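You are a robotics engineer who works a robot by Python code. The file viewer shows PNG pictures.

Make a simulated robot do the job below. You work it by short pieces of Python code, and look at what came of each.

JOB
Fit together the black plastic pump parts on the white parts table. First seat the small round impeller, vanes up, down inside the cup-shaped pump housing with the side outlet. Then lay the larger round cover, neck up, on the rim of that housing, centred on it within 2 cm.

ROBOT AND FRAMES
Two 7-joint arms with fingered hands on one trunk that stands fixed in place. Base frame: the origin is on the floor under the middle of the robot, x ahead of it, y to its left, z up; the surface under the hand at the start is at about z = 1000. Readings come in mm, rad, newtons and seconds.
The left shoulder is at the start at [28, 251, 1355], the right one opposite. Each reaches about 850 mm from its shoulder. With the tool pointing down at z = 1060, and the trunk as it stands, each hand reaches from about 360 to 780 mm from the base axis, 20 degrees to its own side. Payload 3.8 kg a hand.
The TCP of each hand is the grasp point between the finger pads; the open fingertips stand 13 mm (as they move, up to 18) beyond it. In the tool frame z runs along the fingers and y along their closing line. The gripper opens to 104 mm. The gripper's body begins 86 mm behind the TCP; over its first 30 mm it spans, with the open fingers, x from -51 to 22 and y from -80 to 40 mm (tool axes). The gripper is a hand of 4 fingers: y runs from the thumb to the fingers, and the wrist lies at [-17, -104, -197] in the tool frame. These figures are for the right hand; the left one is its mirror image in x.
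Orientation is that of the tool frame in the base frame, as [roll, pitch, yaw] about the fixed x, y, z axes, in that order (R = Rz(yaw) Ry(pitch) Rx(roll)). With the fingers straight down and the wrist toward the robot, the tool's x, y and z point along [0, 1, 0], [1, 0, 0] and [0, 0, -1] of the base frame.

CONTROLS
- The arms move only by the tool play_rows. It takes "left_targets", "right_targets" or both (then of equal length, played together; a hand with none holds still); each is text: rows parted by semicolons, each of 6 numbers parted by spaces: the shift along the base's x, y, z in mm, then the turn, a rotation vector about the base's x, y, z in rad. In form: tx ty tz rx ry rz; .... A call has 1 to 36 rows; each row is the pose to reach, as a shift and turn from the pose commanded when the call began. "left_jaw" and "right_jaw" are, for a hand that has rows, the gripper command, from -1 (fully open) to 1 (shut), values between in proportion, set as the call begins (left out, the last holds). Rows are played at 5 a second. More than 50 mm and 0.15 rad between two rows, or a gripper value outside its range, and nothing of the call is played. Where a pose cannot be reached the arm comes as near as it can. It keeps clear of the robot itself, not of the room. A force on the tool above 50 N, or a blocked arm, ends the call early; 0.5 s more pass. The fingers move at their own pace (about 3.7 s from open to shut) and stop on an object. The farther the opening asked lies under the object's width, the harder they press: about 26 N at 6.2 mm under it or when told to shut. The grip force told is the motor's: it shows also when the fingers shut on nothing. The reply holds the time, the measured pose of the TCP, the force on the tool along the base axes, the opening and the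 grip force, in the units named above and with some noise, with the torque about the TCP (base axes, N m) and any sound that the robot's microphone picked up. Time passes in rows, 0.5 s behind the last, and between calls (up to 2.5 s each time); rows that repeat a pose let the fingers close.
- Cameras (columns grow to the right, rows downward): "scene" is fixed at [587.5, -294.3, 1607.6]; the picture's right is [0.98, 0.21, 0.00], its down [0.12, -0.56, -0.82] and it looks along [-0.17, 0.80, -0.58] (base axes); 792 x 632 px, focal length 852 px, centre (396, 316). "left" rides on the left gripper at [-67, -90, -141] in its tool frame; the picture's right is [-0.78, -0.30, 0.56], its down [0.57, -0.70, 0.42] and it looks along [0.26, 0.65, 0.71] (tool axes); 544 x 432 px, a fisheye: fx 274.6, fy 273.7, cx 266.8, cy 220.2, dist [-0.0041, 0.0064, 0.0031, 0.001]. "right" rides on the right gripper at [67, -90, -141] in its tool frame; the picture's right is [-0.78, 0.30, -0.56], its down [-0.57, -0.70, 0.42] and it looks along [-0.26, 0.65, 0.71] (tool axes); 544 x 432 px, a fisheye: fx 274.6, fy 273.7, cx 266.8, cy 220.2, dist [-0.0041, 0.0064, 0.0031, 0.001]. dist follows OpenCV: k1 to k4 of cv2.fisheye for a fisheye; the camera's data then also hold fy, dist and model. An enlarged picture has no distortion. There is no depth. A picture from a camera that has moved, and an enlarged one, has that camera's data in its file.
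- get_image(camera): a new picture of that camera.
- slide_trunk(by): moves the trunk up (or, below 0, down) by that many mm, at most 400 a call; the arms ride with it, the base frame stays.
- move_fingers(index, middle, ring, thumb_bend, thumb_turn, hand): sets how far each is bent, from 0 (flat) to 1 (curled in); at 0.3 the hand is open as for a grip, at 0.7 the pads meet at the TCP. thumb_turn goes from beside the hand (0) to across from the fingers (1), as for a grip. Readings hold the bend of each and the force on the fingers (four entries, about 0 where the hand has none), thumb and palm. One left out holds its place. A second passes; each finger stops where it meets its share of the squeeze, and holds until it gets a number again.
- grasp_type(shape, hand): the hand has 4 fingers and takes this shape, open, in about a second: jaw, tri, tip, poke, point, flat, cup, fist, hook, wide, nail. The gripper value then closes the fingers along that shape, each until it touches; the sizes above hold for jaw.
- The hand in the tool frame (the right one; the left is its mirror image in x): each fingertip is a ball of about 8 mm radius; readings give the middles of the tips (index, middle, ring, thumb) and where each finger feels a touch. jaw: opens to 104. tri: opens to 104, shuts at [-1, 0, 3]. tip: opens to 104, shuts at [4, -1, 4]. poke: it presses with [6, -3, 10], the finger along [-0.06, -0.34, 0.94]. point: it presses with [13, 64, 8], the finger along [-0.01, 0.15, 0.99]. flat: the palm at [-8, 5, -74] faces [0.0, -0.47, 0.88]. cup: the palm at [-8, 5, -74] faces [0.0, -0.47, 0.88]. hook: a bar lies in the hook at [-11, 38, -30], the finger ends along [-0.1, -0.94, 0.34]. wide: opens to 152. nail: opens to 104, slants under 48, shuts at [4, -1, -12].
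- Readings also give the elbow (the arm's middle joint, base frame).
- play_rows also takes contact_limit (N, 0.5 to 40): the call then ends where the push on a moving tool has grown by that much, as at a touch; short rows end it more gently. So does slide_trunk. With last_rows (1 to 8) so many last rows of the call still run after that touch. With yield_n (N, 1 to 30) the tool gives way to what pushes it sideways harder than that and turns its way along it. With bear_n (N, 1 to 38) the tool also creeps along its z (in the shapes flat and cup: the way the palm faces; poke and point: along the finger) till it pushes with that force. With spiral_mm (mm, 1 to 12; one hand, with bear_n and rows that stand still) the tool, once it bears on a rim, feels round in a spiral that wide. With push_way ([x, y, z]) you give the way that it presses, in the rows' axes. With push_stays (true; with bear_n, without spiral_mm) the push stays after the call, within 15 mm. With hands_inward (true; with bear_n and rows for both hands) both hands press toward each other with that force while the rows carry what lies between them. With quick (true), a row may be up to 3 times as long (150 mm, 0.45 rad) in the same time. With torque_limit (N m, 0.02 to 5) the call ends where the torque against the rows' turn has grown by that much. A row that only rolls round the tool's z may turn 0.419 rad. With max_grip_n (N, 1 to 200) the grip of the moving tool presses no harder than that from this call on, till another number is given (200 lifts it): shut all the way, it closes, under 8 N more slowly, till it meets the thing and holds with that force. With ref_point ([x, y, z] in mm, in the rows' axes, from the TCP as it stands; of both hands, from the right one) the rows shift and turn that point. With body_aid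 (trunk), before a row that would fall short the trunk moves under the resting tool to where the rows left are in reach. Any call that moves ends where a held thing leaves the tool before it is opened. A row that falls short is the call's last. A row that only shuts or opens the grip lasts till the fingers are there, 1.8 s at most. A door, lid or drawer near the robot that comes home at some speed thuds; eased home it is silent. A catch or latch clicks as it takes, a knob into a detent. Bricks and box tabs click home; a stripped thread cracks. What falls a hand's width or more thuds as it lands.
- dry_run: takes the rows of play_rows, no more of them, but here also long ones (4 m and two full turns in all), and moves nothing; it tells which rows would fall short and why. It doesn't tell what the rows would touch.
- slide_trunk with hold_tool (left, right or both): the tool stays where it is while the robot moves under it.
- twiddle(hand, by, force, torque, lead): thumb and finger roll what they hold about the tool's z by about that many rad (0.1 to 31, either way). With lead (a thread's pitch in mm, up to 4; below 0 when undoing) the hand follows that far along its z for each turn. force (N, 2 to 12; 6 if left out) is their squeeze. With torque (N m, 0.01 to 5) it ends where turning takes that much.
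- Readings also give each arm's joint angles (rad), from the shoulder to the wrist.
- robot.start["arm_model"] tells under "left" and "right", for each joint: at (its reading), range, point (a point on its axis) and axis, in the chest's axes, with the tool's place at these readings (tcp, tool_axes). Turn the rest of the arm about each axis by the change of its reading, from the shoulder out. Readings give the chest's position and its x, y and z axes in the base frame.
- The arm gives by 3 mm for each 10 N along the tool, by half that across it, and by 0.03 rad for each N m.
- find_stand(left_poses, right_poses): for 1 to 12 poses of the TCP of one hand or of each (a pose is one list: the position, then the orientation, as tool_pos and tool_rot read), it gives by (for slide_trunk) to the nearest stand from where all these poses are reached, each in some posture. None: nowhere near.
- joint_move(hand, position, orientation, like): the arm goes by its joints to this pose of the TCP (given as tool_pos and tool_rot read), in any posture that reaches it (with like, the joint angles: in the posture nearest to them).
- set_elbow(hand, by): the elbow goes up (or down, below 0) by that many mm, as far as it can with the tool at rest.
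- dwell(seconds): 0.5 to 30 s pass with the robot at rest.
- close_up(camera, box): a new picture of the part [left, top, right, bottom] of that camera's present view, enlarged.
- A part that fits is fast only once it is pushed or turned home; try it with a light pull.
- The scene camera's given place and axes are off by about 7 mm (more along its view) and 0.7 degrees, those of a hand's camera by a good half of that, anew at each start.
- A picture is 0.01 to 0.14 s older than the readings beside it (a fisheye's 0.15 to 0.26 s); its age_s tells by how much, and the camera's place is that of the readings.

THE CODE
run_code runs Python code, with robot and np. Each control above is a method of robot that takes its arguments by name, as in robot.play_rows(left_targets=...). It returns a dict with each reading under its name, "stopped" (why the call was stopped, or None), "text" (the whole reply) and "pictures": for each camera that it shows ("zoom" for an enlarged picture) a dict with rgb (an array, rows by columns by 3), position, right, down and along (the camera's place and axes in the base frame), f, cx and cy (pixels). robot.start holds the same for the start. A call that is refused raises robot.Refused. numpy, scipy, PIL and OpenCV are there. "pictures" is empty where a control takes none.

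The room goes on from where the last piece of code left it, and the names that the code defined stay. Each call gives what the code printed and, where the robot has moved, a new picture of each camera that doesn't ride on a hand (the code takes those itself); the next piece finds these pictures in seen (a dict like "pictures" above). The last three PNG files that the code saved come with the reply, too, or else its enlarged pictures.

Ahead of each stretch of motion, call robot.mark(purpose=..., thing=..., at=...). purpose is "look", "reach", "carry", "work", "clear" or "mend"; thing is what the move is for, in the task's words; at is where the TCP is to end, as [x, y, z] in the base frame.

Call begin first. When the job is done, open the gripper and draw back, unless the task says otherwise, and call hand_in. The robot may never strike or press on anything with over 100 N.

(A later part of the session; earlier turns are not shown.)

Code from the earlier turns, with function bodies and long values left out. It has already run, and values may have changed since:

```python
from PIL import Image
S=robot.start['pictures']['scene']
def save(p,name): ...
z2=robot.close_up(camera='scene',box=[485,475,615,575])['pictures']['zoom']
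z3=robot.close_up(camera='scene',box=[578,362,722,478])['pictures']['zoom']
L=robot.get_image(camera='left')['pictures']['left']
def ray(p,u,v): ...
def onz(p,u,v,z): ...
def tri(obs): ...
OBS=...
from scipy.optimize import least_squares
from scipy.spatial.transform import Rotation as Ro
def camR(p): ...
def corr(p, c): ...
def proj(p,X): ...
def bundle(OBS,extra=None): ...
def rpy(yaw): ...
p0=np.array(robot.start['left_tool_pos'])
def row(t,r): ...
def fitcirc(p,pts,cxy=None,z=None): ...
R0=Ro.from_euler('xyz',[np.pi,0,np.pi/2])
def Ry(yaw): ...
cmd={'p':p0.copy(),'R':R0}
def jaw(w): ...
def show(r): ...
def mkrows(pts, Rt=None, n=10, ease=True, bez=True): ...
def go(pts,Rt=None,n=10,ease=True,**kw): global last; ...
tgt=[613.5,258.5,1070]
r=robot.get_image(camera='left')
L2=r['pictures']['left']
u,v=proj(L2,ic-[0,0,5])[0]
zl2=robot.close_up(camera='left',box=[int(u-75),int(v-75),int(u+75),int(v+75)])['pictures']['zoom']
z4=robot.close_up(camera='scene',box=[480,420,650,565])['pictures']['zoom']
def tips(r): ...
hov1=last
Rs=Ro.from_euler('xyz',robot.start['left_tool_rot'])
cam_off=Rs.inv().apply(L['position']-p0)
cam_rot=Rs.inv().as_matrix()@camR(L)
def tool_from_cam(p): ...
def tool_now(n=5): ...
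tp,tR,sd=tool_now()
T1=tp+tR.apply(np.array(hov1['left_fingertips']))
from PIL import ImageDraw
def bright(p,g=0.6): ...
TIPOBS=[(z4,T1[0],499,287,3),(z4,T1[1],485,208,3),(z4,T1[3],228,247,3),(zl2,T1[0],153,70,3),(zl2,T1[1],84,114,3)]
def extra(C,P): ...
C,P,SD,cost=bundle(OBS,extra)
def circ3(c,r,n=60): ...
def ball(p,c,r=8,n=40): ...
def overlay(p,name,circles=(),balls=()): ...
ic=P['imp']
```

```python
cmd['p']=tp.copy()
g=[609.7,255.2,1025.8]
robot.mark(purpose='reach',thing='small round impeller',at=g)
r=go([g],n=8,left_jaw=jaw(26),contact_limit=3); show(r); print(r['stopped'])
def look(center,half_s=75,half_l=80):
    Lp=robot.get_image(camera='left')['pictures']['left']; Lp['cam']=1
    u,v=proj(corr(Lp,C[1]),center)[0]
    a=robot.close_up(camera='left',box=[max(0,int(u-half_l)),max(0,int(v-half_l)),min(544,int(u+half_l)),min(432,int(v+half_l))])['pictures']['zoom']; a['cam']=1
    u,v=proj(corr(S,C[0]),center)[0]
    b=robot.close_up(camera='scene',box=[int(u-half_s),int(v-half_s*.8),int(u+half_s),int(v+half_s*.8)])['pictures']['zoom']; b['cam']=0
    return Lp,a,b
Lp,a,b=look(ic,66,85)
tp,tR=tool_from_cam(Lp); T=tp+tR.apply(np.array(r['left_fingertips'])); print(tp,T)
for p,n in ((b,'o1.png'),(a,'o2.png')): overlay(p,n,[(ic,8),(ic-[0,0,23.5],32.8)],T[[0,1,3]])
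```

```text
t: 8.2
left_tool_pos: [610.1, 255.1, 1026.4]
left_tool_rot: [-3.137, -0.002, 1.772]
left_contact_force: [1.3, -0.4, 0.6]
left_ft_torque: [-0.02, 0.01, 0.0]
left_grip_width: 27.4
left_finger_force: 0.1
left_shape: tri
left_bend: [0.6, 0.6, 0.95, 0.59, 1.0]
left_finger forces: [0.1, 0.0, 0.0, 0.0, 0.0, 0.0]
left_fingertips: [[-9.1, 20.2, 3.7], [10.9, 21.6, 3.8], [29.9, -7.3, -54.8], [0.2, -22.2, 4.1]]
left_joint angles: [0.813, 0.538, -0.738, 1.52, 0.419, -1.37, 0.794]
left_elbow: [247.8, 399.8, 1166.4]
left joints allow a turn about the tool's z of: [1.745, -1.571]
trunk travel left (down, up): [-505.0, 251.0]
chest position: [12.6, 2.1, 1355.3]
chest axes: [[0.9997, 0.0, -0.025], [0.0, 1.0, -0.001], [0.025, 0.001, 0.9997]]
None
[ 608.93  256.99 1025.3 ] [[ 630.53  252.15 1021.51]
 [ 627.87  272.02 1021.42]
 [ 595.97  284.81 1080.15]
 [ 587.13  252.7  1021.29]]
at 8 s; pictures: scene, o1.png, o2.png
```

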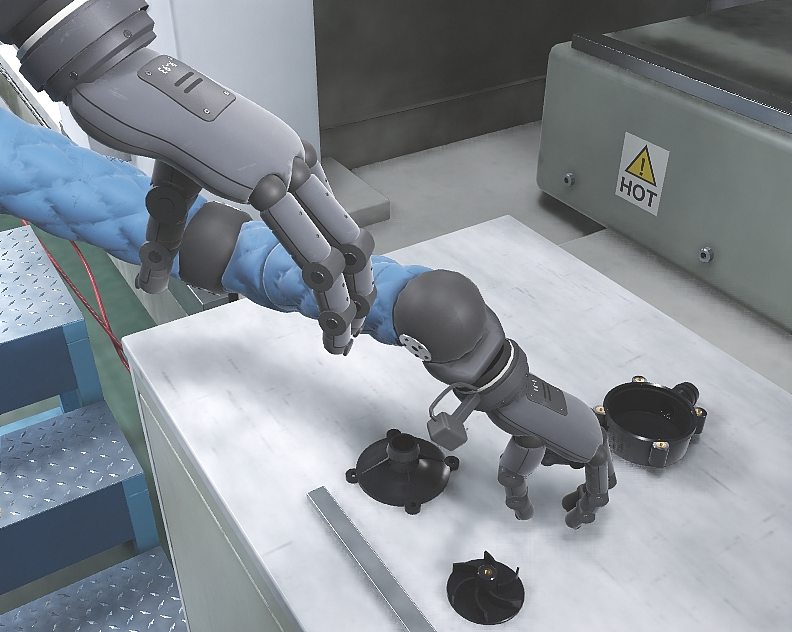

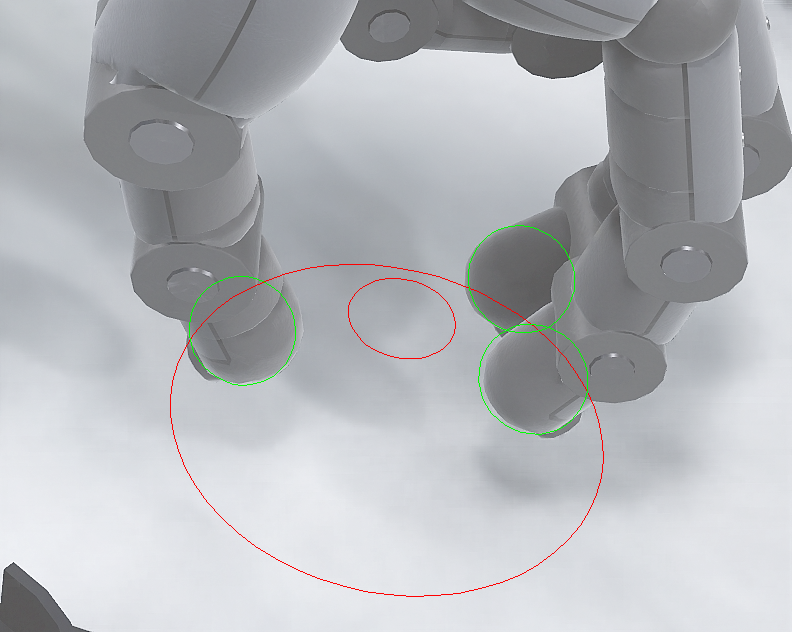

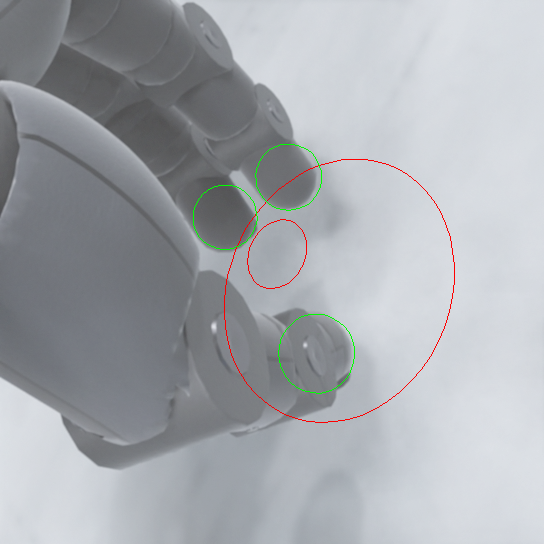

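```python
Sc=corr(S,C[0])
ic2=onz(Sc,487,571,1025.5); print(ic2)
Lp,a,b=look(ic2-[0,0,10],66,70)
save(Lp,'L.png'); bright(a).save('a.png'); bright(b).save('b.png')
def brass(p):
    im=np.asarray(p['rgb']).astype(float); m=((im[...,0]-im[...,2])>30)&(im[...,0]>90)
    from scipy import ndimage as ni
    m=ni.binary_fill_holes(ni.binary_closing(m,iterations=2)); lab,n=ni.label(m)
    out=[]
    for i in range(1,n+1):
        ys,xs=np.nonzero(lab==i)
        if len(xs)>25: out.append((xs.mean(),ys.mean(),len(xs)))
    return np.array(out)
print(brass(a),brass(b),brass(z2),brass(zl2))
z3b=robot.close_up(camera='scene',box=[578,362,722,478])['pictures']['zoom']; print(brass(z3b),brass(z3))
print(tool_from_cam(Lp)[0])
```

```text
[ 562.71  176.61 1025.5 ]
[[ 189.32  208.14 1538.  ]] [[ 403.98  279.79 1911.  ]] [[ 400.34  222.04 1787.  ]] [[249.85 236.18 744.  ]]
[[ 338.9    97.74  380.  ]
 [ 125.31  259.15 1106.  ]
 [ 660.58  270.58  517.  ]
 [ 458.05  451.01 1070.  ]] [[ 339.85   96.83  349.  ]
 [ 125.31  259.19 1107.  ]
 [ 660.8   270.52  529.  ]
 [ 458.    450.95 1072.  ]]
[ 608.93  256.99 1025.3 ]
at 8 s; pictures: L.png, a.png, b.png
```

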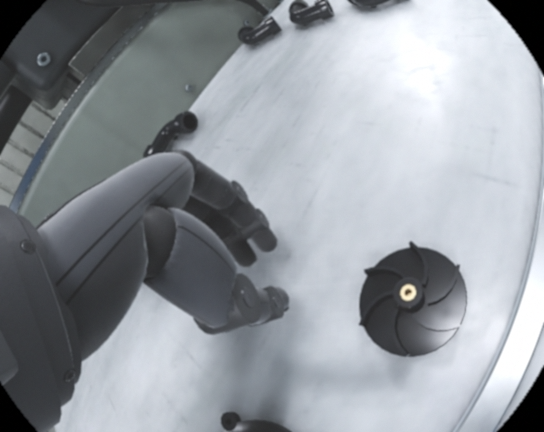

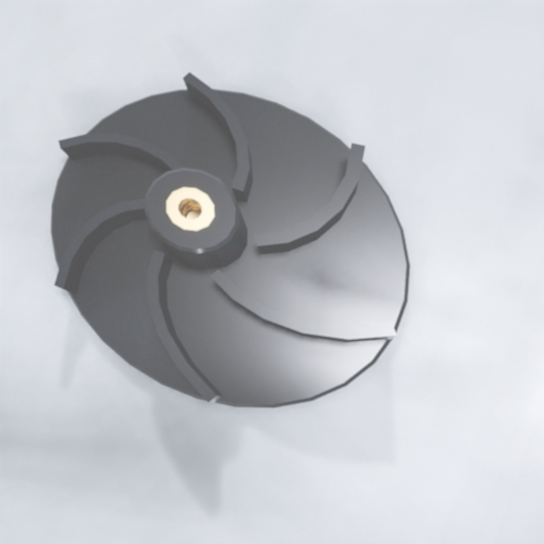

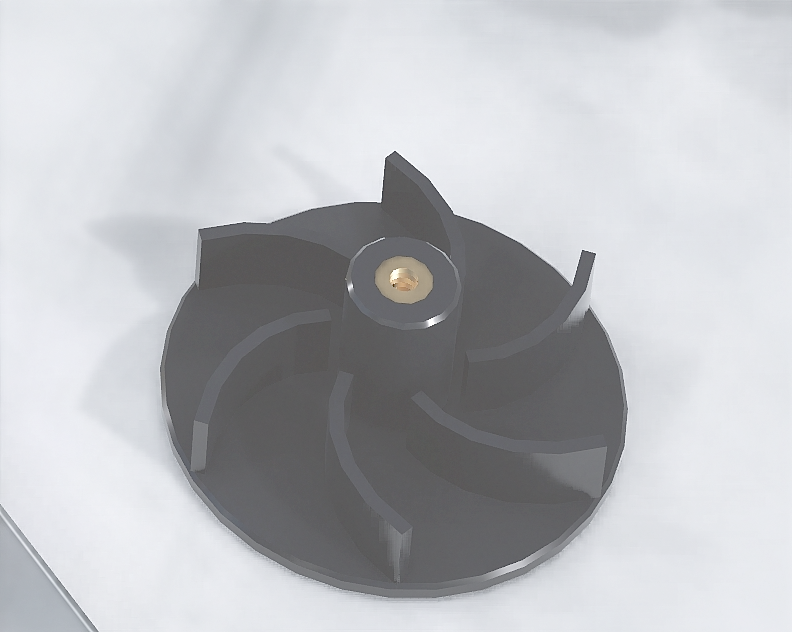

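```python
a3,b3=a,b
OBS['imp']=[(z2,400.3,222.0)]+OBS['imp'][1:3]+[(zl2,249.9,236.2)]
OBS['imp2']=[(b3,404,279.8),(a3,189.6,208.3)]
OBS['w1']=[(b3,606,442),(a3,187,76)]
OBS['w2']=[(b3,589,251),(a3,60,144)]
OBS['w3']=[(b3,406,531),(a3,359,146)]
OBS['w4']=[(b3,201,422),(a3,391,334)]
OBS['w5']=[(b3,390,153),(a3,60,285)]
OBS['w6']=[(b3,200,234),(a3,211,401)]
for k in ('imp2','w1','w2','w3','w4','w5','w6'):
    print(k,*tri([(corr(p,C[p['cam']]),u,v) for p,u,v in OBS[k]]))
print(onz(corr(a3,C[1]),189.6,208.3,1025.5),onz(corr(b3,C[0]),404,279.8,1025.5))
print(tool_from_cam(Lp)[1].as_euler('xyz').round(4).tolist(), tool_from_cam(a3)[0])
C2,P2,SD2,cost=bundle(OBS,extra)
print(cost);print(C2*[1,1,1,57.3,57.3,57.3]); print(np.array(extra(C2,P2)))
for k in P2: print(k,P2[k],SD2[k])
```

```text
imp2 [ 563.58  177.58 1023.58] [0.61 0.61]
w1 [ 593.61  166.31 1010.86] [0.34 0.34]
w2 [ 588.21  197.58 1012.02] [0.38 0.38]
w3 [ 568.6   146.04 1010.97] [0.6 0.6]
w4 [ 538.37  157.96 1010.27] [0.44 0.44]
w5 [ 558.32  208.16 1013.15] [0.58 0.58]
w6 [ 533.36  189.23 1011.14] [0.58 0.58]
[ 563.76  177.71 1025.5 ] [ 563.1   175.74 1025.5 ]
[-3.1375, -0.0006, 1.7739] [ 608.93  256.99 1025.3 ]
17.99329869336244
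[[-0.59  1.69  4.93  0.42 -0.18 -0.25]
 [ 1.23  2.67 -0.38 -0.07  0.19  0.11]
 [ 1.5   2.08 -3.76 -0.33  0.12  0.21]]
[-0.27  0.02  0.81 -0.32 -0.49 -0.68  1.31  0.56  0.09 -0.03]
h-x [ 649.77  388.41 1038.7 ] [0.63 1.1  1.15]
h+y [ 689.02  446.57 1038.61] [0.79 1.21 1.16]
h+x [ 746.44  406.86 1038.65] [0.82 1.19 1.16]
h-y [ 707.31  348.87 1038.72] [0.65 1.09 1.15]
imp [ 610.26  256.67 1024.92] [0.44 0.88 1.08]
c-x [ 420.07  281.28 1004.32] [0.7  1.   1.13]
c+y [ 446.43  345.54 1004.3 ] [0.67 1.04 1.14]
c+x [ 510.99  319.12 1004.31] [0.61 0.99 1.13]
c-y [ 484.55  254.76 1004.33] [0.62 0.96 1.12]
neck [ 465.53  299.76 1037.44] [0.61 0.95 1.12]
v1 [ 640.87  246.21 1013.25] [0.47 0.87 1.13]
v2 [ 633.89  277.56 1013.56] [0.51 1.05 1.29]
v3 [ 616.42  224.07 1013.63] [0.45 0.81 1.07]
v4 [ 586.37  234.99 1012.21] [0.46 0.88 1.18]
imp2 [ 563.44  177.25 1023.55] [0.48 0.76 0.95]
w1 [ 593.45  165.93 1010.83] [0.47 0.75 0.9 ]
w2 [ 588.1   197.43 1011.78] [0.46 0.75 0.96]
w3 [ 568.41  145.61 1011.06] [0.49 0.78 0.91]
w4 [ 538.01  157.5  1010.44] [0.51 0.79 0.97]
w5 [ 558.16  208.15 1012.79] [0.48 0.79 1.09]
w6 [ 533.08  188.93 1011.14] [0.52 0.79 1.08]
at 8 s; pictures: none, as the robot has not moved
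```

```python
C,P=C2,P2
ic=np.array([563.4,177.3,1024.0])
cmd['p']=np.array([609.4,256.1,1025.8])
g=np.array([562.7,176.1,1025.0])
robot.mark(purpose='reach',thing='small round impeller',at=g.tolist())
r=go([[605,249,1060],[g[0],g[1],1068],[g[0],g[1],1038]],n=9); show(r)
Lp,a,b=look(ic,66,85)
tp,tR=tool_from_cam(Lp); print(tp)
ba,bb=brass(a),brass(b); print(ba,bb)
X,res=tri([(corr(a,C[1]),*ba[0,:2]),(corr(b,C[0]),*bb[0,:2])]); print(X,res)
T=tp+tR.apply(np.array(r['left_fingertips']))
for p,n in ((b,'o1.png'),(a,'o2.png')): overlay(p,n,[(ic,8),(ic-[0,0,23.5],32.8)],T[[0,1,3]])
print('hub in tool',tR.inv().apply(X-tp))
```

```text
t: 10.4
left_tool_pos: [563.5, 175.5, 1039.2]
left_tool_rot: [-3.137, -0.002, 1.772]
left_contact_force: [0.8, -0.1, 0.8]
left_ft_torque: [0.0, 0.03, 0.01]
left_grip_width: 27.4
left_finger_force: 0.0
left_shape: tri
left_bend: [0.6, 0.6, 0.95, 0.59, 1.0]
left_finger forces: [0.0, 0.0, 0.0, 0.0, 0.0, 0.0]
left_fingertips: [[-9.1, 20.2, 3.7], [10.9, 21.6, 3.8], [29.9, -7.3, -54.8], [0.2, -22.2, 4.1]]
left_joint angles: [0.792, 0.454, -0.817, 1.723, 0.323, -1.571, 0.963]
left_elbow: [250.8, 373.1, 1157.7]
left joints allow a turn about the tool's z of: [2.269, -0.873]
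trunk travel left (down, up): [-505.0, 251.0]
chest position: [12.5, 1.9, 1355.4]
chest axes: [[0.9997, 0.0, -0.0249], [0.0, 1.0, -0.0008], [0.0249, 0.0008, 0.9997]]
[ 563.34  176.54 1039.8 ]
[[261.62 240.73 575.  ]] [[ 397.57  321.06 2133.  ]]
[ 563.65  176.05 1026.77] [1.21 1.21]
hub in tool [-0.56  0.23 13.03]
at 10 s; pictures: scene, o1.png, o2.png
```

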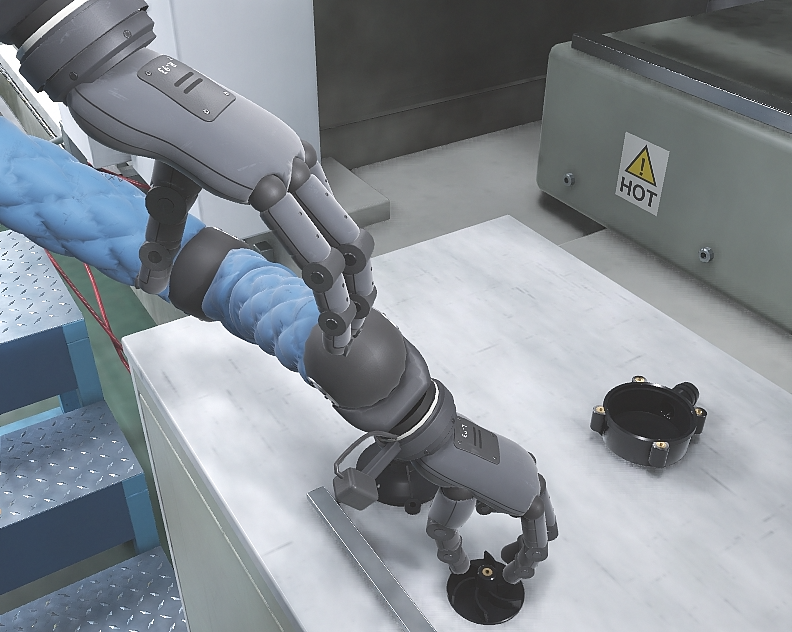

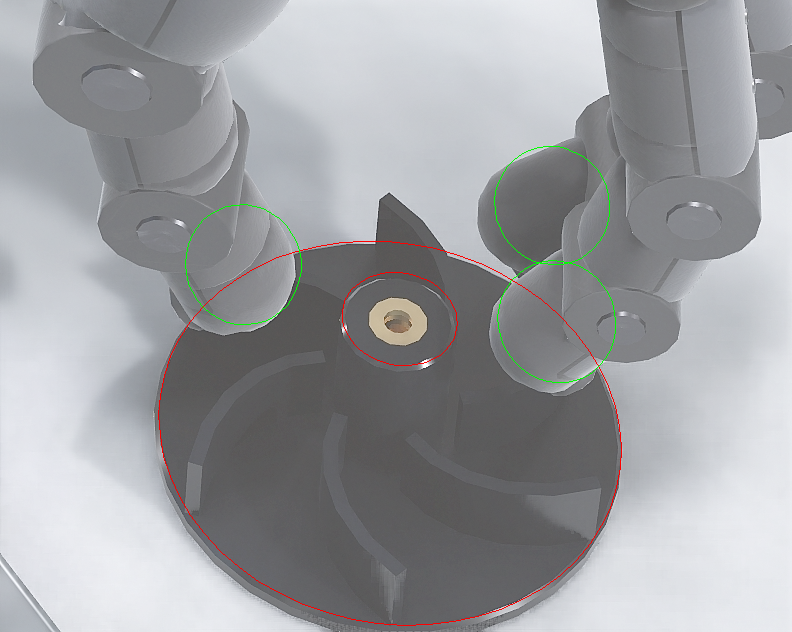

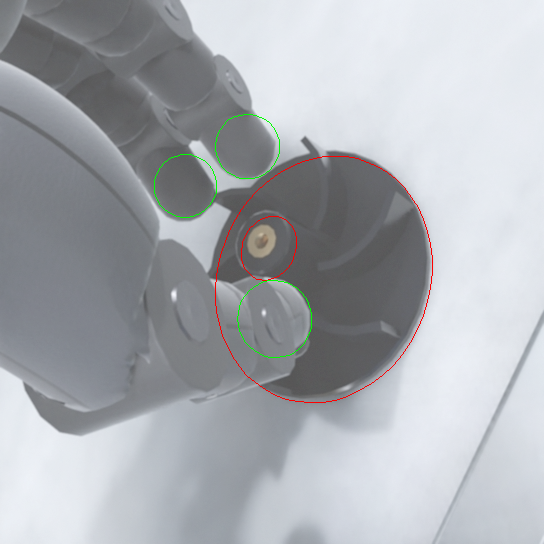

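```python
robot.mark(purpose='reach',thing='small round impeller',at=[563,176,1025])
r=go([cmd['p']+[0.2,0.2,-14]],n=4,contact_limit=2.5); show(r); print(r['stopped'])
Lp,a,b=look(ic,66,85); bb=brass(b); print(bb)
bright(b).save('o0.png')
if len(bb) and np.linalg.norm(bb[0,:2]-[397.6,321])<12:
    dz=0.7 if r['stopped'] else 0
    r=go([cmd['p']+[0,0,dz]],n=3,left_jaw=1,max_grip_n=10); show(r); print(r['stopped'])
    Lp,a,b=look(ic,66,85); print(brass(a),brass(b))
    bright(a).save('o1.png'); bright(b).save('o2.png')
```

```text
t: 11.6
left_tool_pos: [563.7, 175.5, 1025.5]
left_tool_rot: [-3.137, -0.002, 1.772]
left_contact_force: [0.4, 0.1, -0.2]
left_ft_torque: [-0.01, 0.01, 0.04]
left_grip_width: 27.4
left_finger_force: 0.0
left_shape: tri
left_bend: [0.6, 0.6, 0.95, 0.59, 1.0]
left_finger forces: [0.1, 0.1, 0.0, 0.0, 0.1, 0.0]
left_fingertips: [[-9.1, 20.2, 3.7], [10.9, 21.6, 3.8], [29.9, -7.3, -54.8], [0.2, -22.2, 4.1]]
left_joint angles: [0.773, 0.452, -0.826, 1.702, 0.307, -1.536, 0.967]
left_elbow: [248.8, 371.1, 1153.1]
left joints allow a turn about the tool's z of: [2.269, -1.92]
trunk travel left (down, up): [-505.0, 251.0]
chest position: [12.5, 1.9, 1355.4]
chest axes: [[0.9997, 0.0, -0.0248], [0.0, 1.0, -0.0008], [0.0248, 0.0008, 0.9997]]
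None
[[390.81 316.07 983.  ]]
t: 13.8
left_tool_pos: [563.8, 175.7, 1024.5]
left_tool_rot: [-3.139, -0.002, 1.772]
left_contact_force: [0.2, 0.7, 1.3]
left_mean force: [0.21, -0.1, 0.66]
left_ft_torque: [0.01, -0.05, 0.01]
left_grip_width: 9.2
left_finger_force: 10.3
left_shape: tri
left_bend: [0.68, 0.69, 1.0, 0.65, 1.0]
left_finger forces: [4.3, 4.3, 0.0, 0.1, 8.2, 0.1]
left_fingertips: [[-8.2, 10.7, 4.1], [10.7, 10.0, 4.4], [30.3, -5.4, -63.4], [-0.5, -14.7, 1.0]]
left_touch: [[-6.9, 8.2, 5.6], [7.0, 7.3, 10.7], -, [-1.0, -7.8, 3.4]]
left_joint angles: [0.773, 0.452, -0.826, 1.702, 0.305, -1.536, 0.967]
left_elbow: [248.8, 371.1, 1153.1]
left joints allow a turn about the tool's z of: [2.269, -1.92]
trunk travel left (down, up): [-505.0, 251.0]
chest position: [12.3, 1.8, 1355.4]
chest axes: [[0.9997, 0.0, -0.0247], [0.0, 1.0, -0.0008], [0.0247, 0.0008, 0.9997]]
None
[] [[393.25 316.78 123.  ]
 [392.73 330.94 122.  ]]
at 14 s; pictures: scene, o0.png, o1.png, o2.png
```

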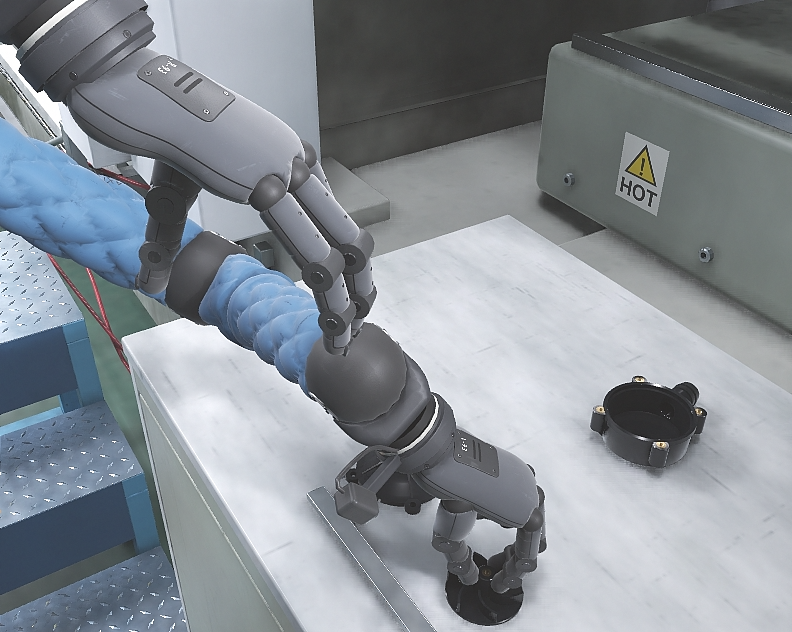

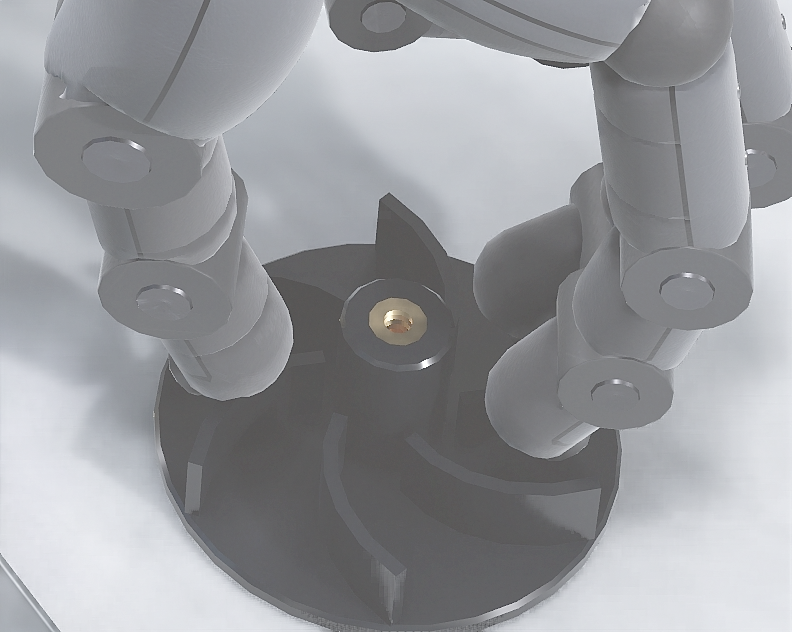

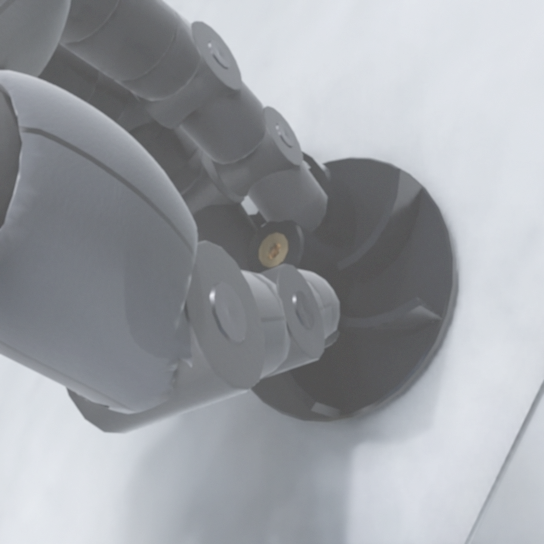

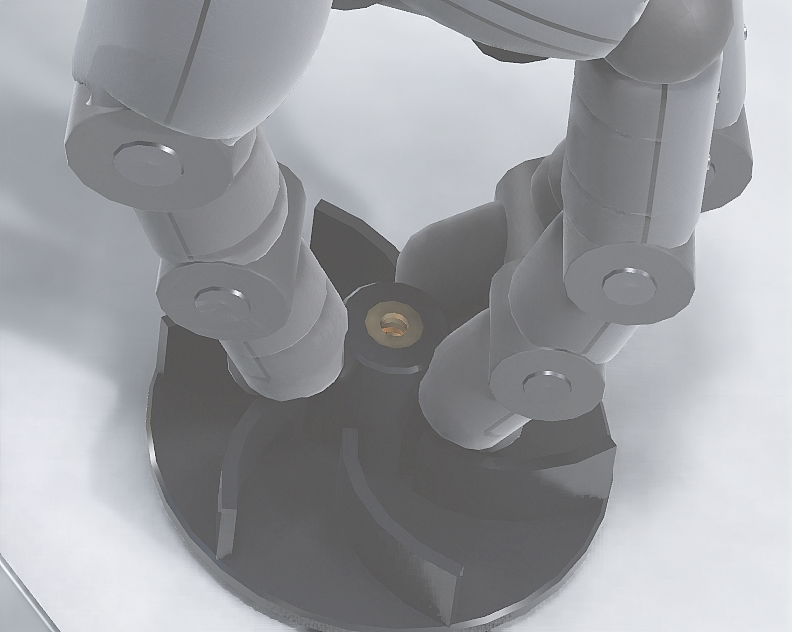

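```python
hc=np.mean([P['h'+s] for s in('-x','+y','+x','-y')],0); cc=np.mean([P['c'+s] for s in('-x','+y','+x','-y')],0); print(hc,cc)
pick_cmd=cmd['p'].copy(); print(pick_cmd)
robot.mark(purpose='carry',thing='small round impeller',at=[698,398,1030])
r=go([cmd['p']+[0,0,20]],n=4); show(r); print(r['stopped'])
Lp,a,b=look(ic+[0,0,8],66,85); print(brass(a),brass(b))
bright(a).save('o1.png'); bright(b).save('o2.png')
```

```text
[ 698.13  397.68 1038.67] [ 465.51  300.18 1004.31]
[ 562.9  176.3 1024. ]
t: 15.1
left_tool_pos: [563.2, 175.7, 1045.6]
left_tool_rot: [-3.137, -0.002, 1.772]
left_contact_force: [0.0, 0.3, 0.0]
left_ft_torque: [0.0, -0.01, 0.0]
left_grip_width: 9.1
left_finger_force: 10.4
left_shape: tri
left_bend: [0.67, 0.69, 1.0, 0.65, 1.0]
left_finger forces: [4.4, 3.8, 0.0, 0.1, 8.3, 0.0]
left_fingertips: [[-8.9, 11.7, 4.2], [10.7, 10.0, 4.4], [29.6, -4.9, -63.7], [-0.4, -12.8, 2.0]]
left_touch: [[-6.0, 8.1, 5.2], [7.2, 7.1, 10.1], -, [-0.2, -7.7, 3.2]]
left_joint angles: [0.798, 0.452, -0.808, 1.728, 0.326, -1.583, 0.956]
left_elbow: [249.7, 371.2, 1156.1]
left joints allow a turn about the tool's z of: [2.443, -2.094]
trunk travel left (down, up): [-505.0, 251.0]
chest position: [12.4, 1.9, 1355.3]
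chest axes: [[0.9997, 0.0, -0.0248], [0.0, 1.0, -0.0008], [0.0248, 0.0008, 0.9997]]
None
[] [[389.74 263.78  58.  ]
 [402.87 275.04  69.  ]]
at 15 s; pictures: scene, o1.png, o2.png
```

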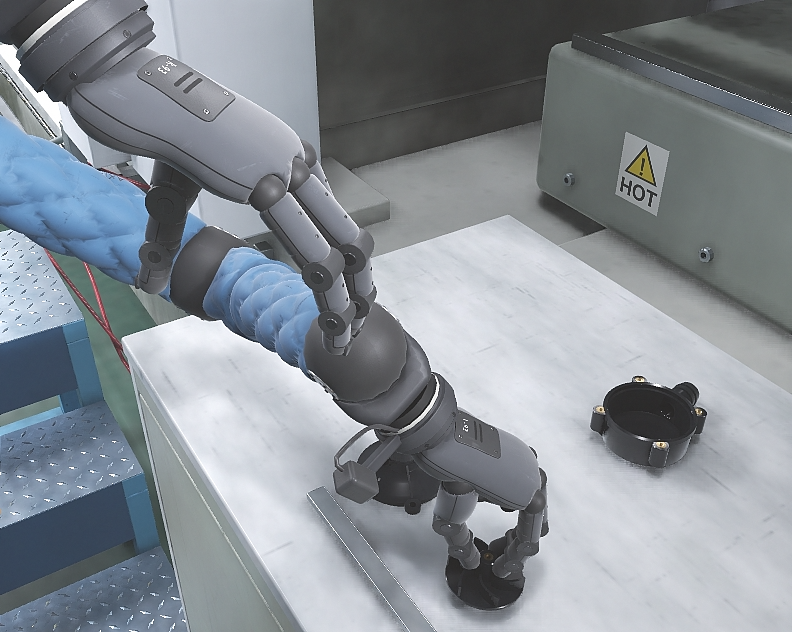

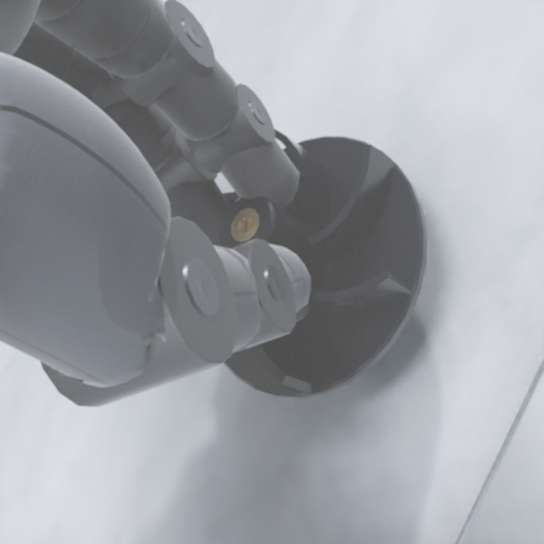

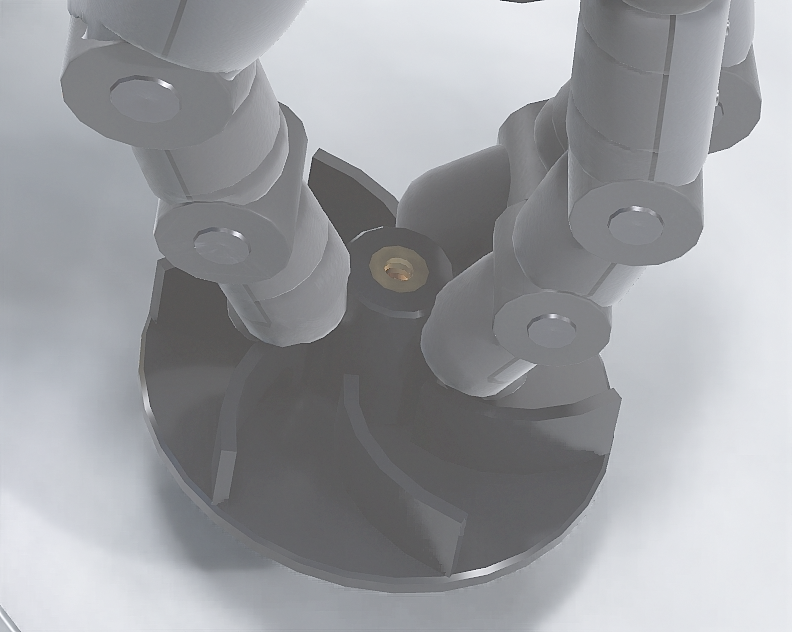

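```python
B3=corr(b3,C[0])
h0=onz(B3,404,279.8,1024.5)
fw,e=fitcirc(B3,[(606,442),(589,251),(406,531),(201,422),(390,153),(200,234)],h0[:2]); print(h0,fw,e)
fd,e=fitcirc(B3,[(400,597),(250,546),(550,549),(168,430),(620,460)],h0[:2]); print(fd,e)
def fit_imp(cam,hub,vanes,edge,x0):
    def f(x):
        Rm=Ro.from_rotvec([x[3],x[4],0]); r=list(proj(cam,x[:3])[0]-hub)
        for k,uv in vanes:
            an=x[5]+k*np.pi/3
            r+=list(proj(cam,x[:3]+Rm.apply([fw[1]*np.cos(an),fw[1]*np.sin(an),fw[0]-1024.5]))[0]-uv)
        cp=proj(cam,x[:3]+Rm.apply(circ3([0,0,fd[0]-1024.5],fd[1],3000)))
        for uv in edge: r.append(np.linalg.norm(cp-uv,axis=1).min())
        r.append((x[2]-x0[2])*3)
        return r
    s=least_squares(f,x0); return s.x,np.abs(s.fun).max()
x,e=fit_imp(corr(b,C[0]),(399,268),[(0,(617,394)),(2,(316,151)),(3,(160,260)),(4,(228,451)),(5,(463,520))],[(400,590),(250,549),(550,550),(160,445)],np.array([563,177,1045,0,0,0.]))
print(x[:3],np.degrees(x[3:]),e)
Rimp=Ro.from_rotvec([x[3],x[4],0]); print('disc centre',x[:3]+Rimp.apply([0,0,-25.5]))
q=corr(b,C[0]); T=tips(last); print(proj(q,T))
```

```text
[ 563.25  176.36 1024.5 ] [1012.48   32.27] 0.15461532530559907
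[998.81  32.69] 0.7959041509447715
[ 563.11  175.22 1045.04] [-2.14  4.1  -4.58] 2.9507342252529223
disc centre [ 561.29  174.27 1019.62]
[[ 490.19  338.08]
 [ 465.    223.69]
 [ 379.98 -228.14]
 [ 306.18  274.2 ]]
at 15 s; pictures: none, as the robot has not moved
```

```python
Rlev=Rimp.inv()*cmd['R']
robot.mark(purpose='carry',thing='small round impeller',at=[698,397.5,1030])
r=go([[570,188,1090],[675,360,1110],[697.8,397.5,1074]],Rlev,n=15); show(r); print(r['stopped'])
Lp,a,b=look(hc+[0,0,5],80,100)
tp,tR=tool_from_cam(Lp); print(tp)
T=tips(r)
for p,n in ((b,'o1.png'),(a,'o2.png')): overlay(p,n,[(hc,46),(hc,42.1),([hc[0],hc[1],1050],32.7)],T[[0,1,3]])
```

```text
t: 18.5
left_tool_pos: [698.3, 398.4, 1076.3]
left_tool_rot: [3.066, -0.02, 1.768]
left_contact_force: [-0.1, -0.2, 0.5]
left_ft_torque: [0.02, 0.02, 0.04]
left_grip_width: 9.1
left_finger_force: 10.3
left_shape: tri
left_bend: [0.67, 0.68, 1.0, 0.65, 1.0]
left_finger forces: [3.5, 4.2, 0.0, 0.0, 8.1, 0.1]
left_fingertips: [[-8.9, 11.7, 4.2], [10.7, 10.0, 4.4], [29.6, -4.3, -64.9], [0.9, -13.0, 1.9]]
left_touch: [[-3.9, 7.0, 4.6], [7.3, 7.2, 9.6], -, [-0.2, -6.6, 3.3]]
left_joint angles: [1.038, 0.567, -0.649, 1.016, 0.578, -1.094, 0.386]
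left_elbow: [280.4, 410.4, 1226.8]
left joints allow a turn about the tool's z of: [0.698, -1.047]
trunk travel left (down, up): [-505.0, 251.0]
chest position: [12.7, 1.9, 1355.5]
chest axes: [[0.9997, 0.0, -0.0249], [0.0, 1.0, -0.0013], [0.0249, 0.0013, 0.9997]]
None
[ 698.13  397.8  1075.37]
at 18 s; pictures: scene, o1.png, o2.png
```

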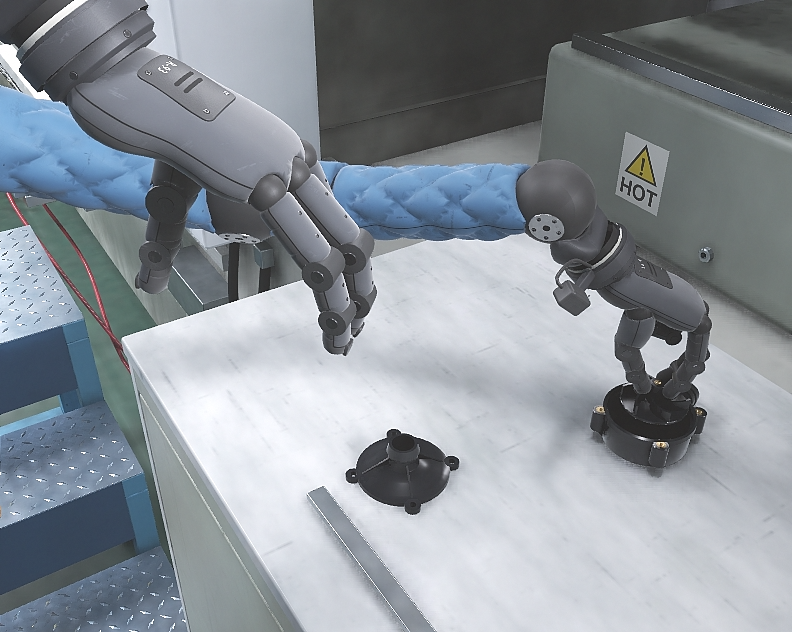

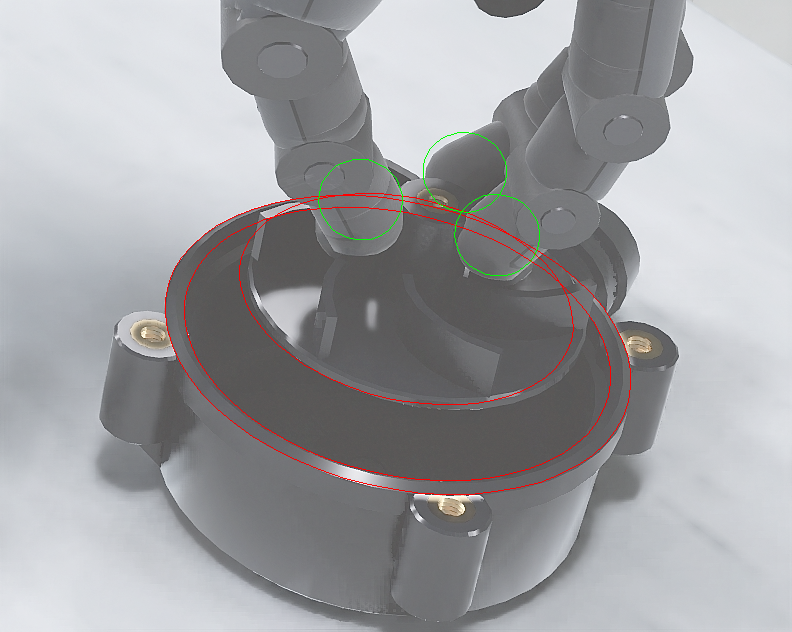

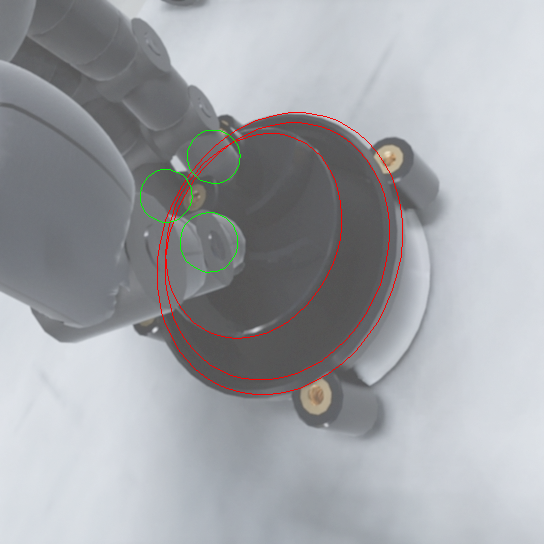

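```python
robot.mark(purpose='carry',thing='small round impeller',at=[696,397.5,1029])
r=go([[695.9,397.5,1066],[695.9,397.5,1060],[695.9,397.5,1024]],n=14,contact_limit=2.5); show(r); print(r['stopped'])
Lp,a,b=look(hc+[0,0,-5],80,100)
tp,tR=tool_from_cam(Lp); print(tp)
bright(a,.5).save('o1.png'); bright(b,.5).save('o2.png')
```

```text
t: 21.7
left_tool_pos: [696.7, 397.7, 1028.9]
left_tool_rot: [3.066, -0.02, 1.768]
left_contact_force: [0.3, 0.9, 1.1]
left_ft_torque: [0.03, 0.0, 0.02]
left_grip_width: 9.6
left_finger_force: 9.7
left_shape: tri
left_bend: [0.68, 0.69, 1.0, 0.65, 1.0]
left_finger forces: [5.6, 3.9, 0.0, 0.1, 10.1, 0.0]
left_fingertips: [[-8.1, 11.7, 2.9], [10.7, 10.0, 4.4], [29.6, -4.3, -64.9], [-0.3, -12.9, 1.7]]
left_touch: [[-5.8, 7.8, 5.0], [7.0, 7.2, 10.2], -, [-1.1, -7.7, 4.2]]
left_joint angles: [0.981, 0.539, -0.651, 0.951, 0.552, -0.993, 0.386]
left_elbow: [275.9, 399.8, 1212.0]
left joints allow a turn about the tool's z of: [0.698, -1.047]
trunk travel left (down, up): [-506.0, 250.0]
chest position: [12.6, 1.8, 1355.5]
chest axes: [[0.9997, 0.0, -0.0249], [0.0, 1.0, -0.0013], [0.0249, 0.0013, 0.9997]]
stopped in row 13 (left hand): the force on the tool changed by as much as was asked; the commanded pose now lies on the row's line, as far along as the tool got
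stopped in row 13 (left hand): the force on the tool changed by as much as was asked; the commanded pose now lies on the row's line, as far along as the tool got
[ 697.69  396.61 1029.79]
at 22 s; pictures: scene, o1.png, o2.png
```

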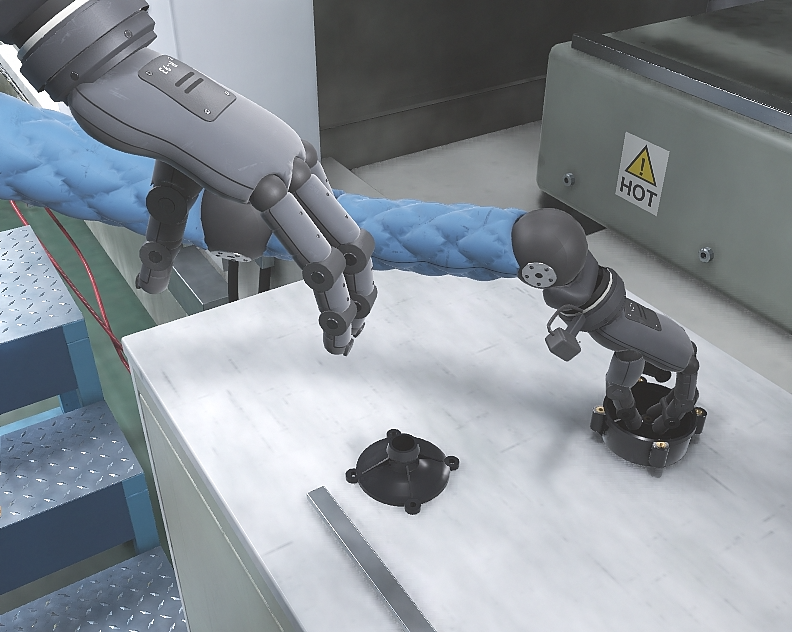

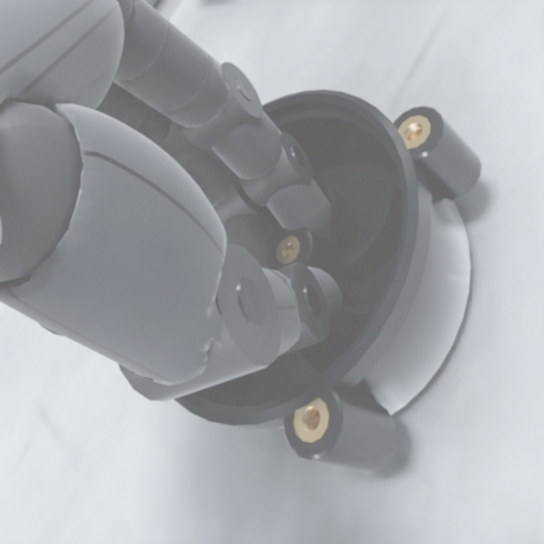

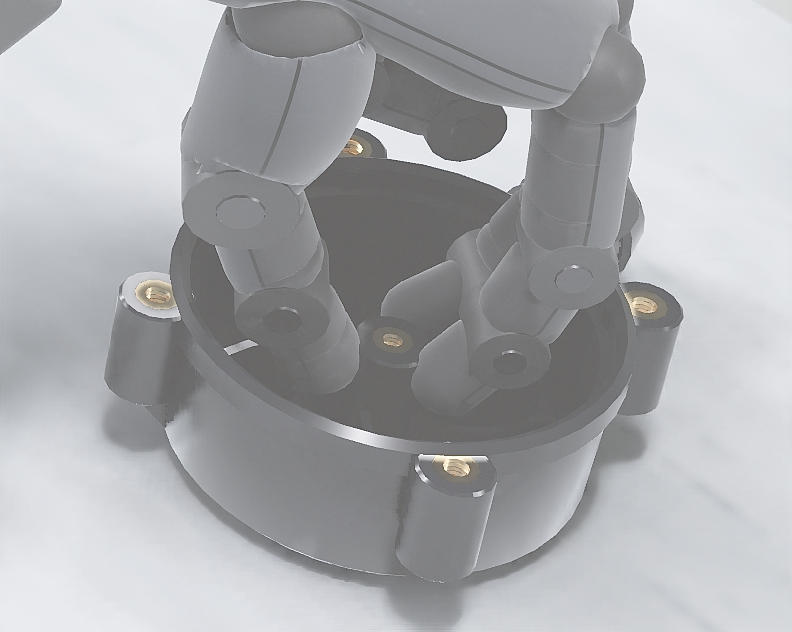

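```python
print('hub now',onz(corr(b,C[0]),392,340,1029.3),hc, brass(b))
z1b=robot.close_up(camera='scene',box=[335,410,475,525])['pictures']['zoom']; z1b['cam']=0
Z1=corr(z1b,C[0])
def ang(pre,P):
    c=np.mean([P[pre+s] for s in('+x','+y','-x','-y')],0)
    return np.mean([(np.arctan2(*(P[pre+s]-c)[[1,0]])-k*np.pi/2+np.pi)%(2*np.pi)-np.pi for k,s in enumerate(('+x','+y','-x','-y'))])
ac,ah=ang('c',P),ang('h',P); print(np.degrees([ac,ah]))
def onplane(p,u,v,c,an):
    n=np.array([-np.sin(an),np.cos(an),0]); d=ray(p,u,v); X=p['position']+d*((c-p['position'])@n)/(d@n)
    return np.array([(X-c)@[np.cos(an),np.sin(an),0],X[2]])
for uv in [(305,262),(160,348),(478,241),(604,281),(307,292),(470,266)]: print(uv,onplane(Z1,*uv,cc,ac))
print('top',fitcirc(Z1,[(307,180),(466,183),(386,127),(386,237)],cc[:2]))
print('barb',fitcirc(Z1,[(295,218),(477,220),(386,284)],cc[:2]))
print('base',fitcirc(Z1,[(305,285),(470,287),(388,343)],cc[:2]))
im=np.asarray(z1b['rgb']).astype(float); Image.fromarray(np.clip((im-35)*4,0,255).astype('uint8')).save('o1.png')
```

```text
hub now [ 697.97  395.66 1029.3 ] [ 698.13  397.68 1038.67] [[352.73 147.46 170.  ]
 [154.23 293.51 835.  ]
 [640.78 304.43 415.  ]
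 [393.27 342.69  71.  ]
 [454.89 464.37 531.  ]]
[22.69 10.7 ]
(305, 262) [ -14.47 1020.06]
(160, 348) [ -40.67 1003.61]
(478, 241) [  16.71 1019.78]
(604, 281) [  40.11 1005.9 ]
(307, 292) [ -14.13 1012.69]
(470, 266) [  15.36 1013.91]
top (array([1036.97,   13.9 ]), np.float64(0.05739157030791375))
barb (array([1027.86,   16.02]), np.float64(0.028407551278487375))
base (array([1012.28,   14.68]), np.float64(0.4033315856317401))
at 22 s; pictures: o1.png
```

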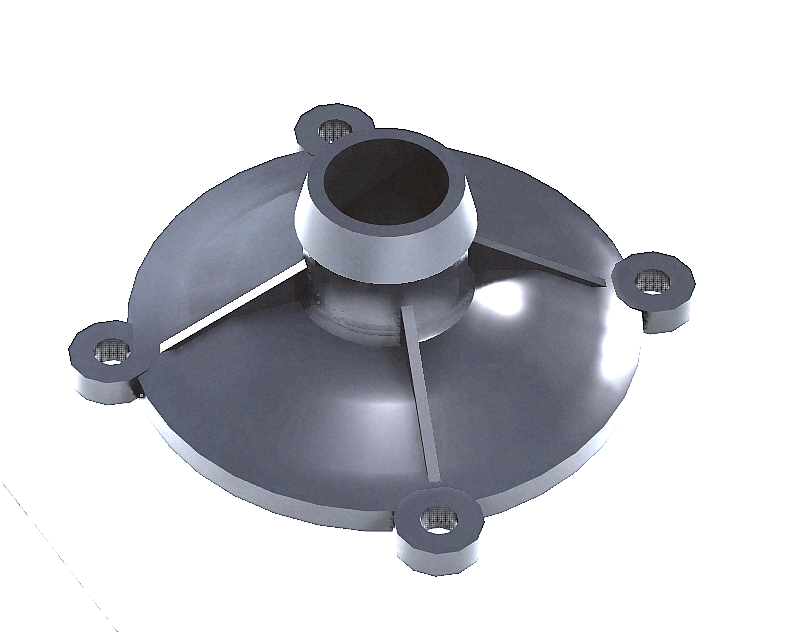

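```python
cmd['p']=np.array([696.0,397.5,1028.0])
robot.mark(purpose='clear',thing='small round impeller',at=[696,397.5,1060])
rows=';'.join(row([0,0,z],[0,0,0]) for z in (0,0,1,6,15,25,32))
r=robot.play_rows(left_targets=rows,left_jaw=jaw(19)); show(r); print(r['stopped'])
cmd['p']=cmd['p']+[0,0,32]
Lp,a,b=look(hc+[0,0,-5],80,100); bright(a,.5).save('o0.png'); print(brass(b))
if not r['stopped'] and max(r['left_finger forces'])<1:
    robot.mark(purpose='reach',thing='larger round cover',at=[465,299,1028])
    r=go([[680,390,1095],[475,303,1105],[464,299.5,1060]],Ry(0.16),n=13,left_jaw=jaw(44)); show(r); print(r['stopped'])
    zh=robot.close_up(camera='scene',box=[578,362,722,478])['pictures']['zoom']; zh['cam']=0; bright(zh,.6).save('o0.png'); print(brass(zh))
    nk=np.array([cc[0],cc[1],1037.0])
    Lp,a,b=look(nk,80,100); T=tips(r)
    for p,n in ((b,'o1.png'),(a,'o2.png')): overlay(p,n,[(nk,13.9),(nk-[0,0,9.1],16),(cc,46)],T[[0,1,3]])
    print(tool_from_cam(Lp)[0])
```

```text
t: 24.4
left_tool_pos: [696.8, 397.6, 1061.1]
left_tool_rot: [3.066, -0.02, 1.768]
left_contact_force: [0.0, -0.6, 1.1]
left_ft_torque: [0.0, 0.0, 0.0]
left_grip_width: 20.2
left_finger_force: 0.1
left_shape: tri
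left_bend: [0.63, 0.63, 0.95, 0.62, 1.0]
left_finger forces: [0.0, 0.0, 0.1, 0.0, 0.0, 0.0]
left_fingertips: [[-7.8, 16.7, 4.3], [11.5, 17.0, 4.0], [29.4, -7.1, -53.9], [-0.3, -17.6, 2.0]]
left_joint angles: [1.007, 0.562, -0.637, 1.014, 0.562, -1.072, 0.387]
left_elbow: [276.4, 410.0, 1220.7]
left joints allow a turn about the tool's z of: [0.698, -1.047]
trunk travel left (down, up): [-506.0, 250.0]
chest position: [12.6, 1.8, 1355.5]
chest axes: [[0.9997, 0.0, -0.0249], [0.0, 1.0, -0.0012], [0.0249, 0.0012, 0.9997]]
None
[[350.05 146.33 240.  ]
 [154.99 293.97 880.  ]
 [641.29 304.66 395.  ]
 [392.91 337.81 191.  ]
 [454.97 464.51 536.  ]]
t: 27.2
left_tool_pos: [465.6, 299.2, 1061.0]
left_tool_rot: [3.139, -0.003, 1.731]
left_contact_force: [0.3, 0.2, -0.2]
left_ft_torque: [-0.01, 0.0, -0.03]
left_grip_width: 43.9
left_finger_force: 0.1
left_shape: tri
left_bend: [0.53, 0.53, 0.95, 0.53, 1.0]
left_finger forces: [0.1, 0.1, 0.0, 0.0, 0.0, 0.1]
left_fingertips: [[-8.6, 29.8, 4.1], [11.5, 30.1, 4.1], [29.4, -7.1, -53.9], [1.2, -30.6, 3.0]]
left_joint angles: [0.492, 0.908, -0.559, 2.166, 0.539, -1.518, 0.934]
left_elbow: [145.0, 496.1, 1179.2]
left joints allow a turn about the tool's z of: [3.84, -0.698]
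trunk travel left (down, up): [-506.0, 250.0]
chest position: [11.8, 2.4, 1353.8]
chest axes: [[0.9997, 0.0, -0.0244], [0.0, 1.0, -0.0013], [0.0244, 0.0013, 0.9997]]
None
[[ 338.83   97.82  384.  ]
 [ 125.2   259.36 1111.  ]
 [ 660.62  270.51  529.  ]
 [ 387.13  307.39  239.  ]
 [ 457.87  450.96 1069.  ]]
[ 464.56  300.74 1059.57]
at 27 s; pictures: scene, o0.png, o1.png, o2.png
```

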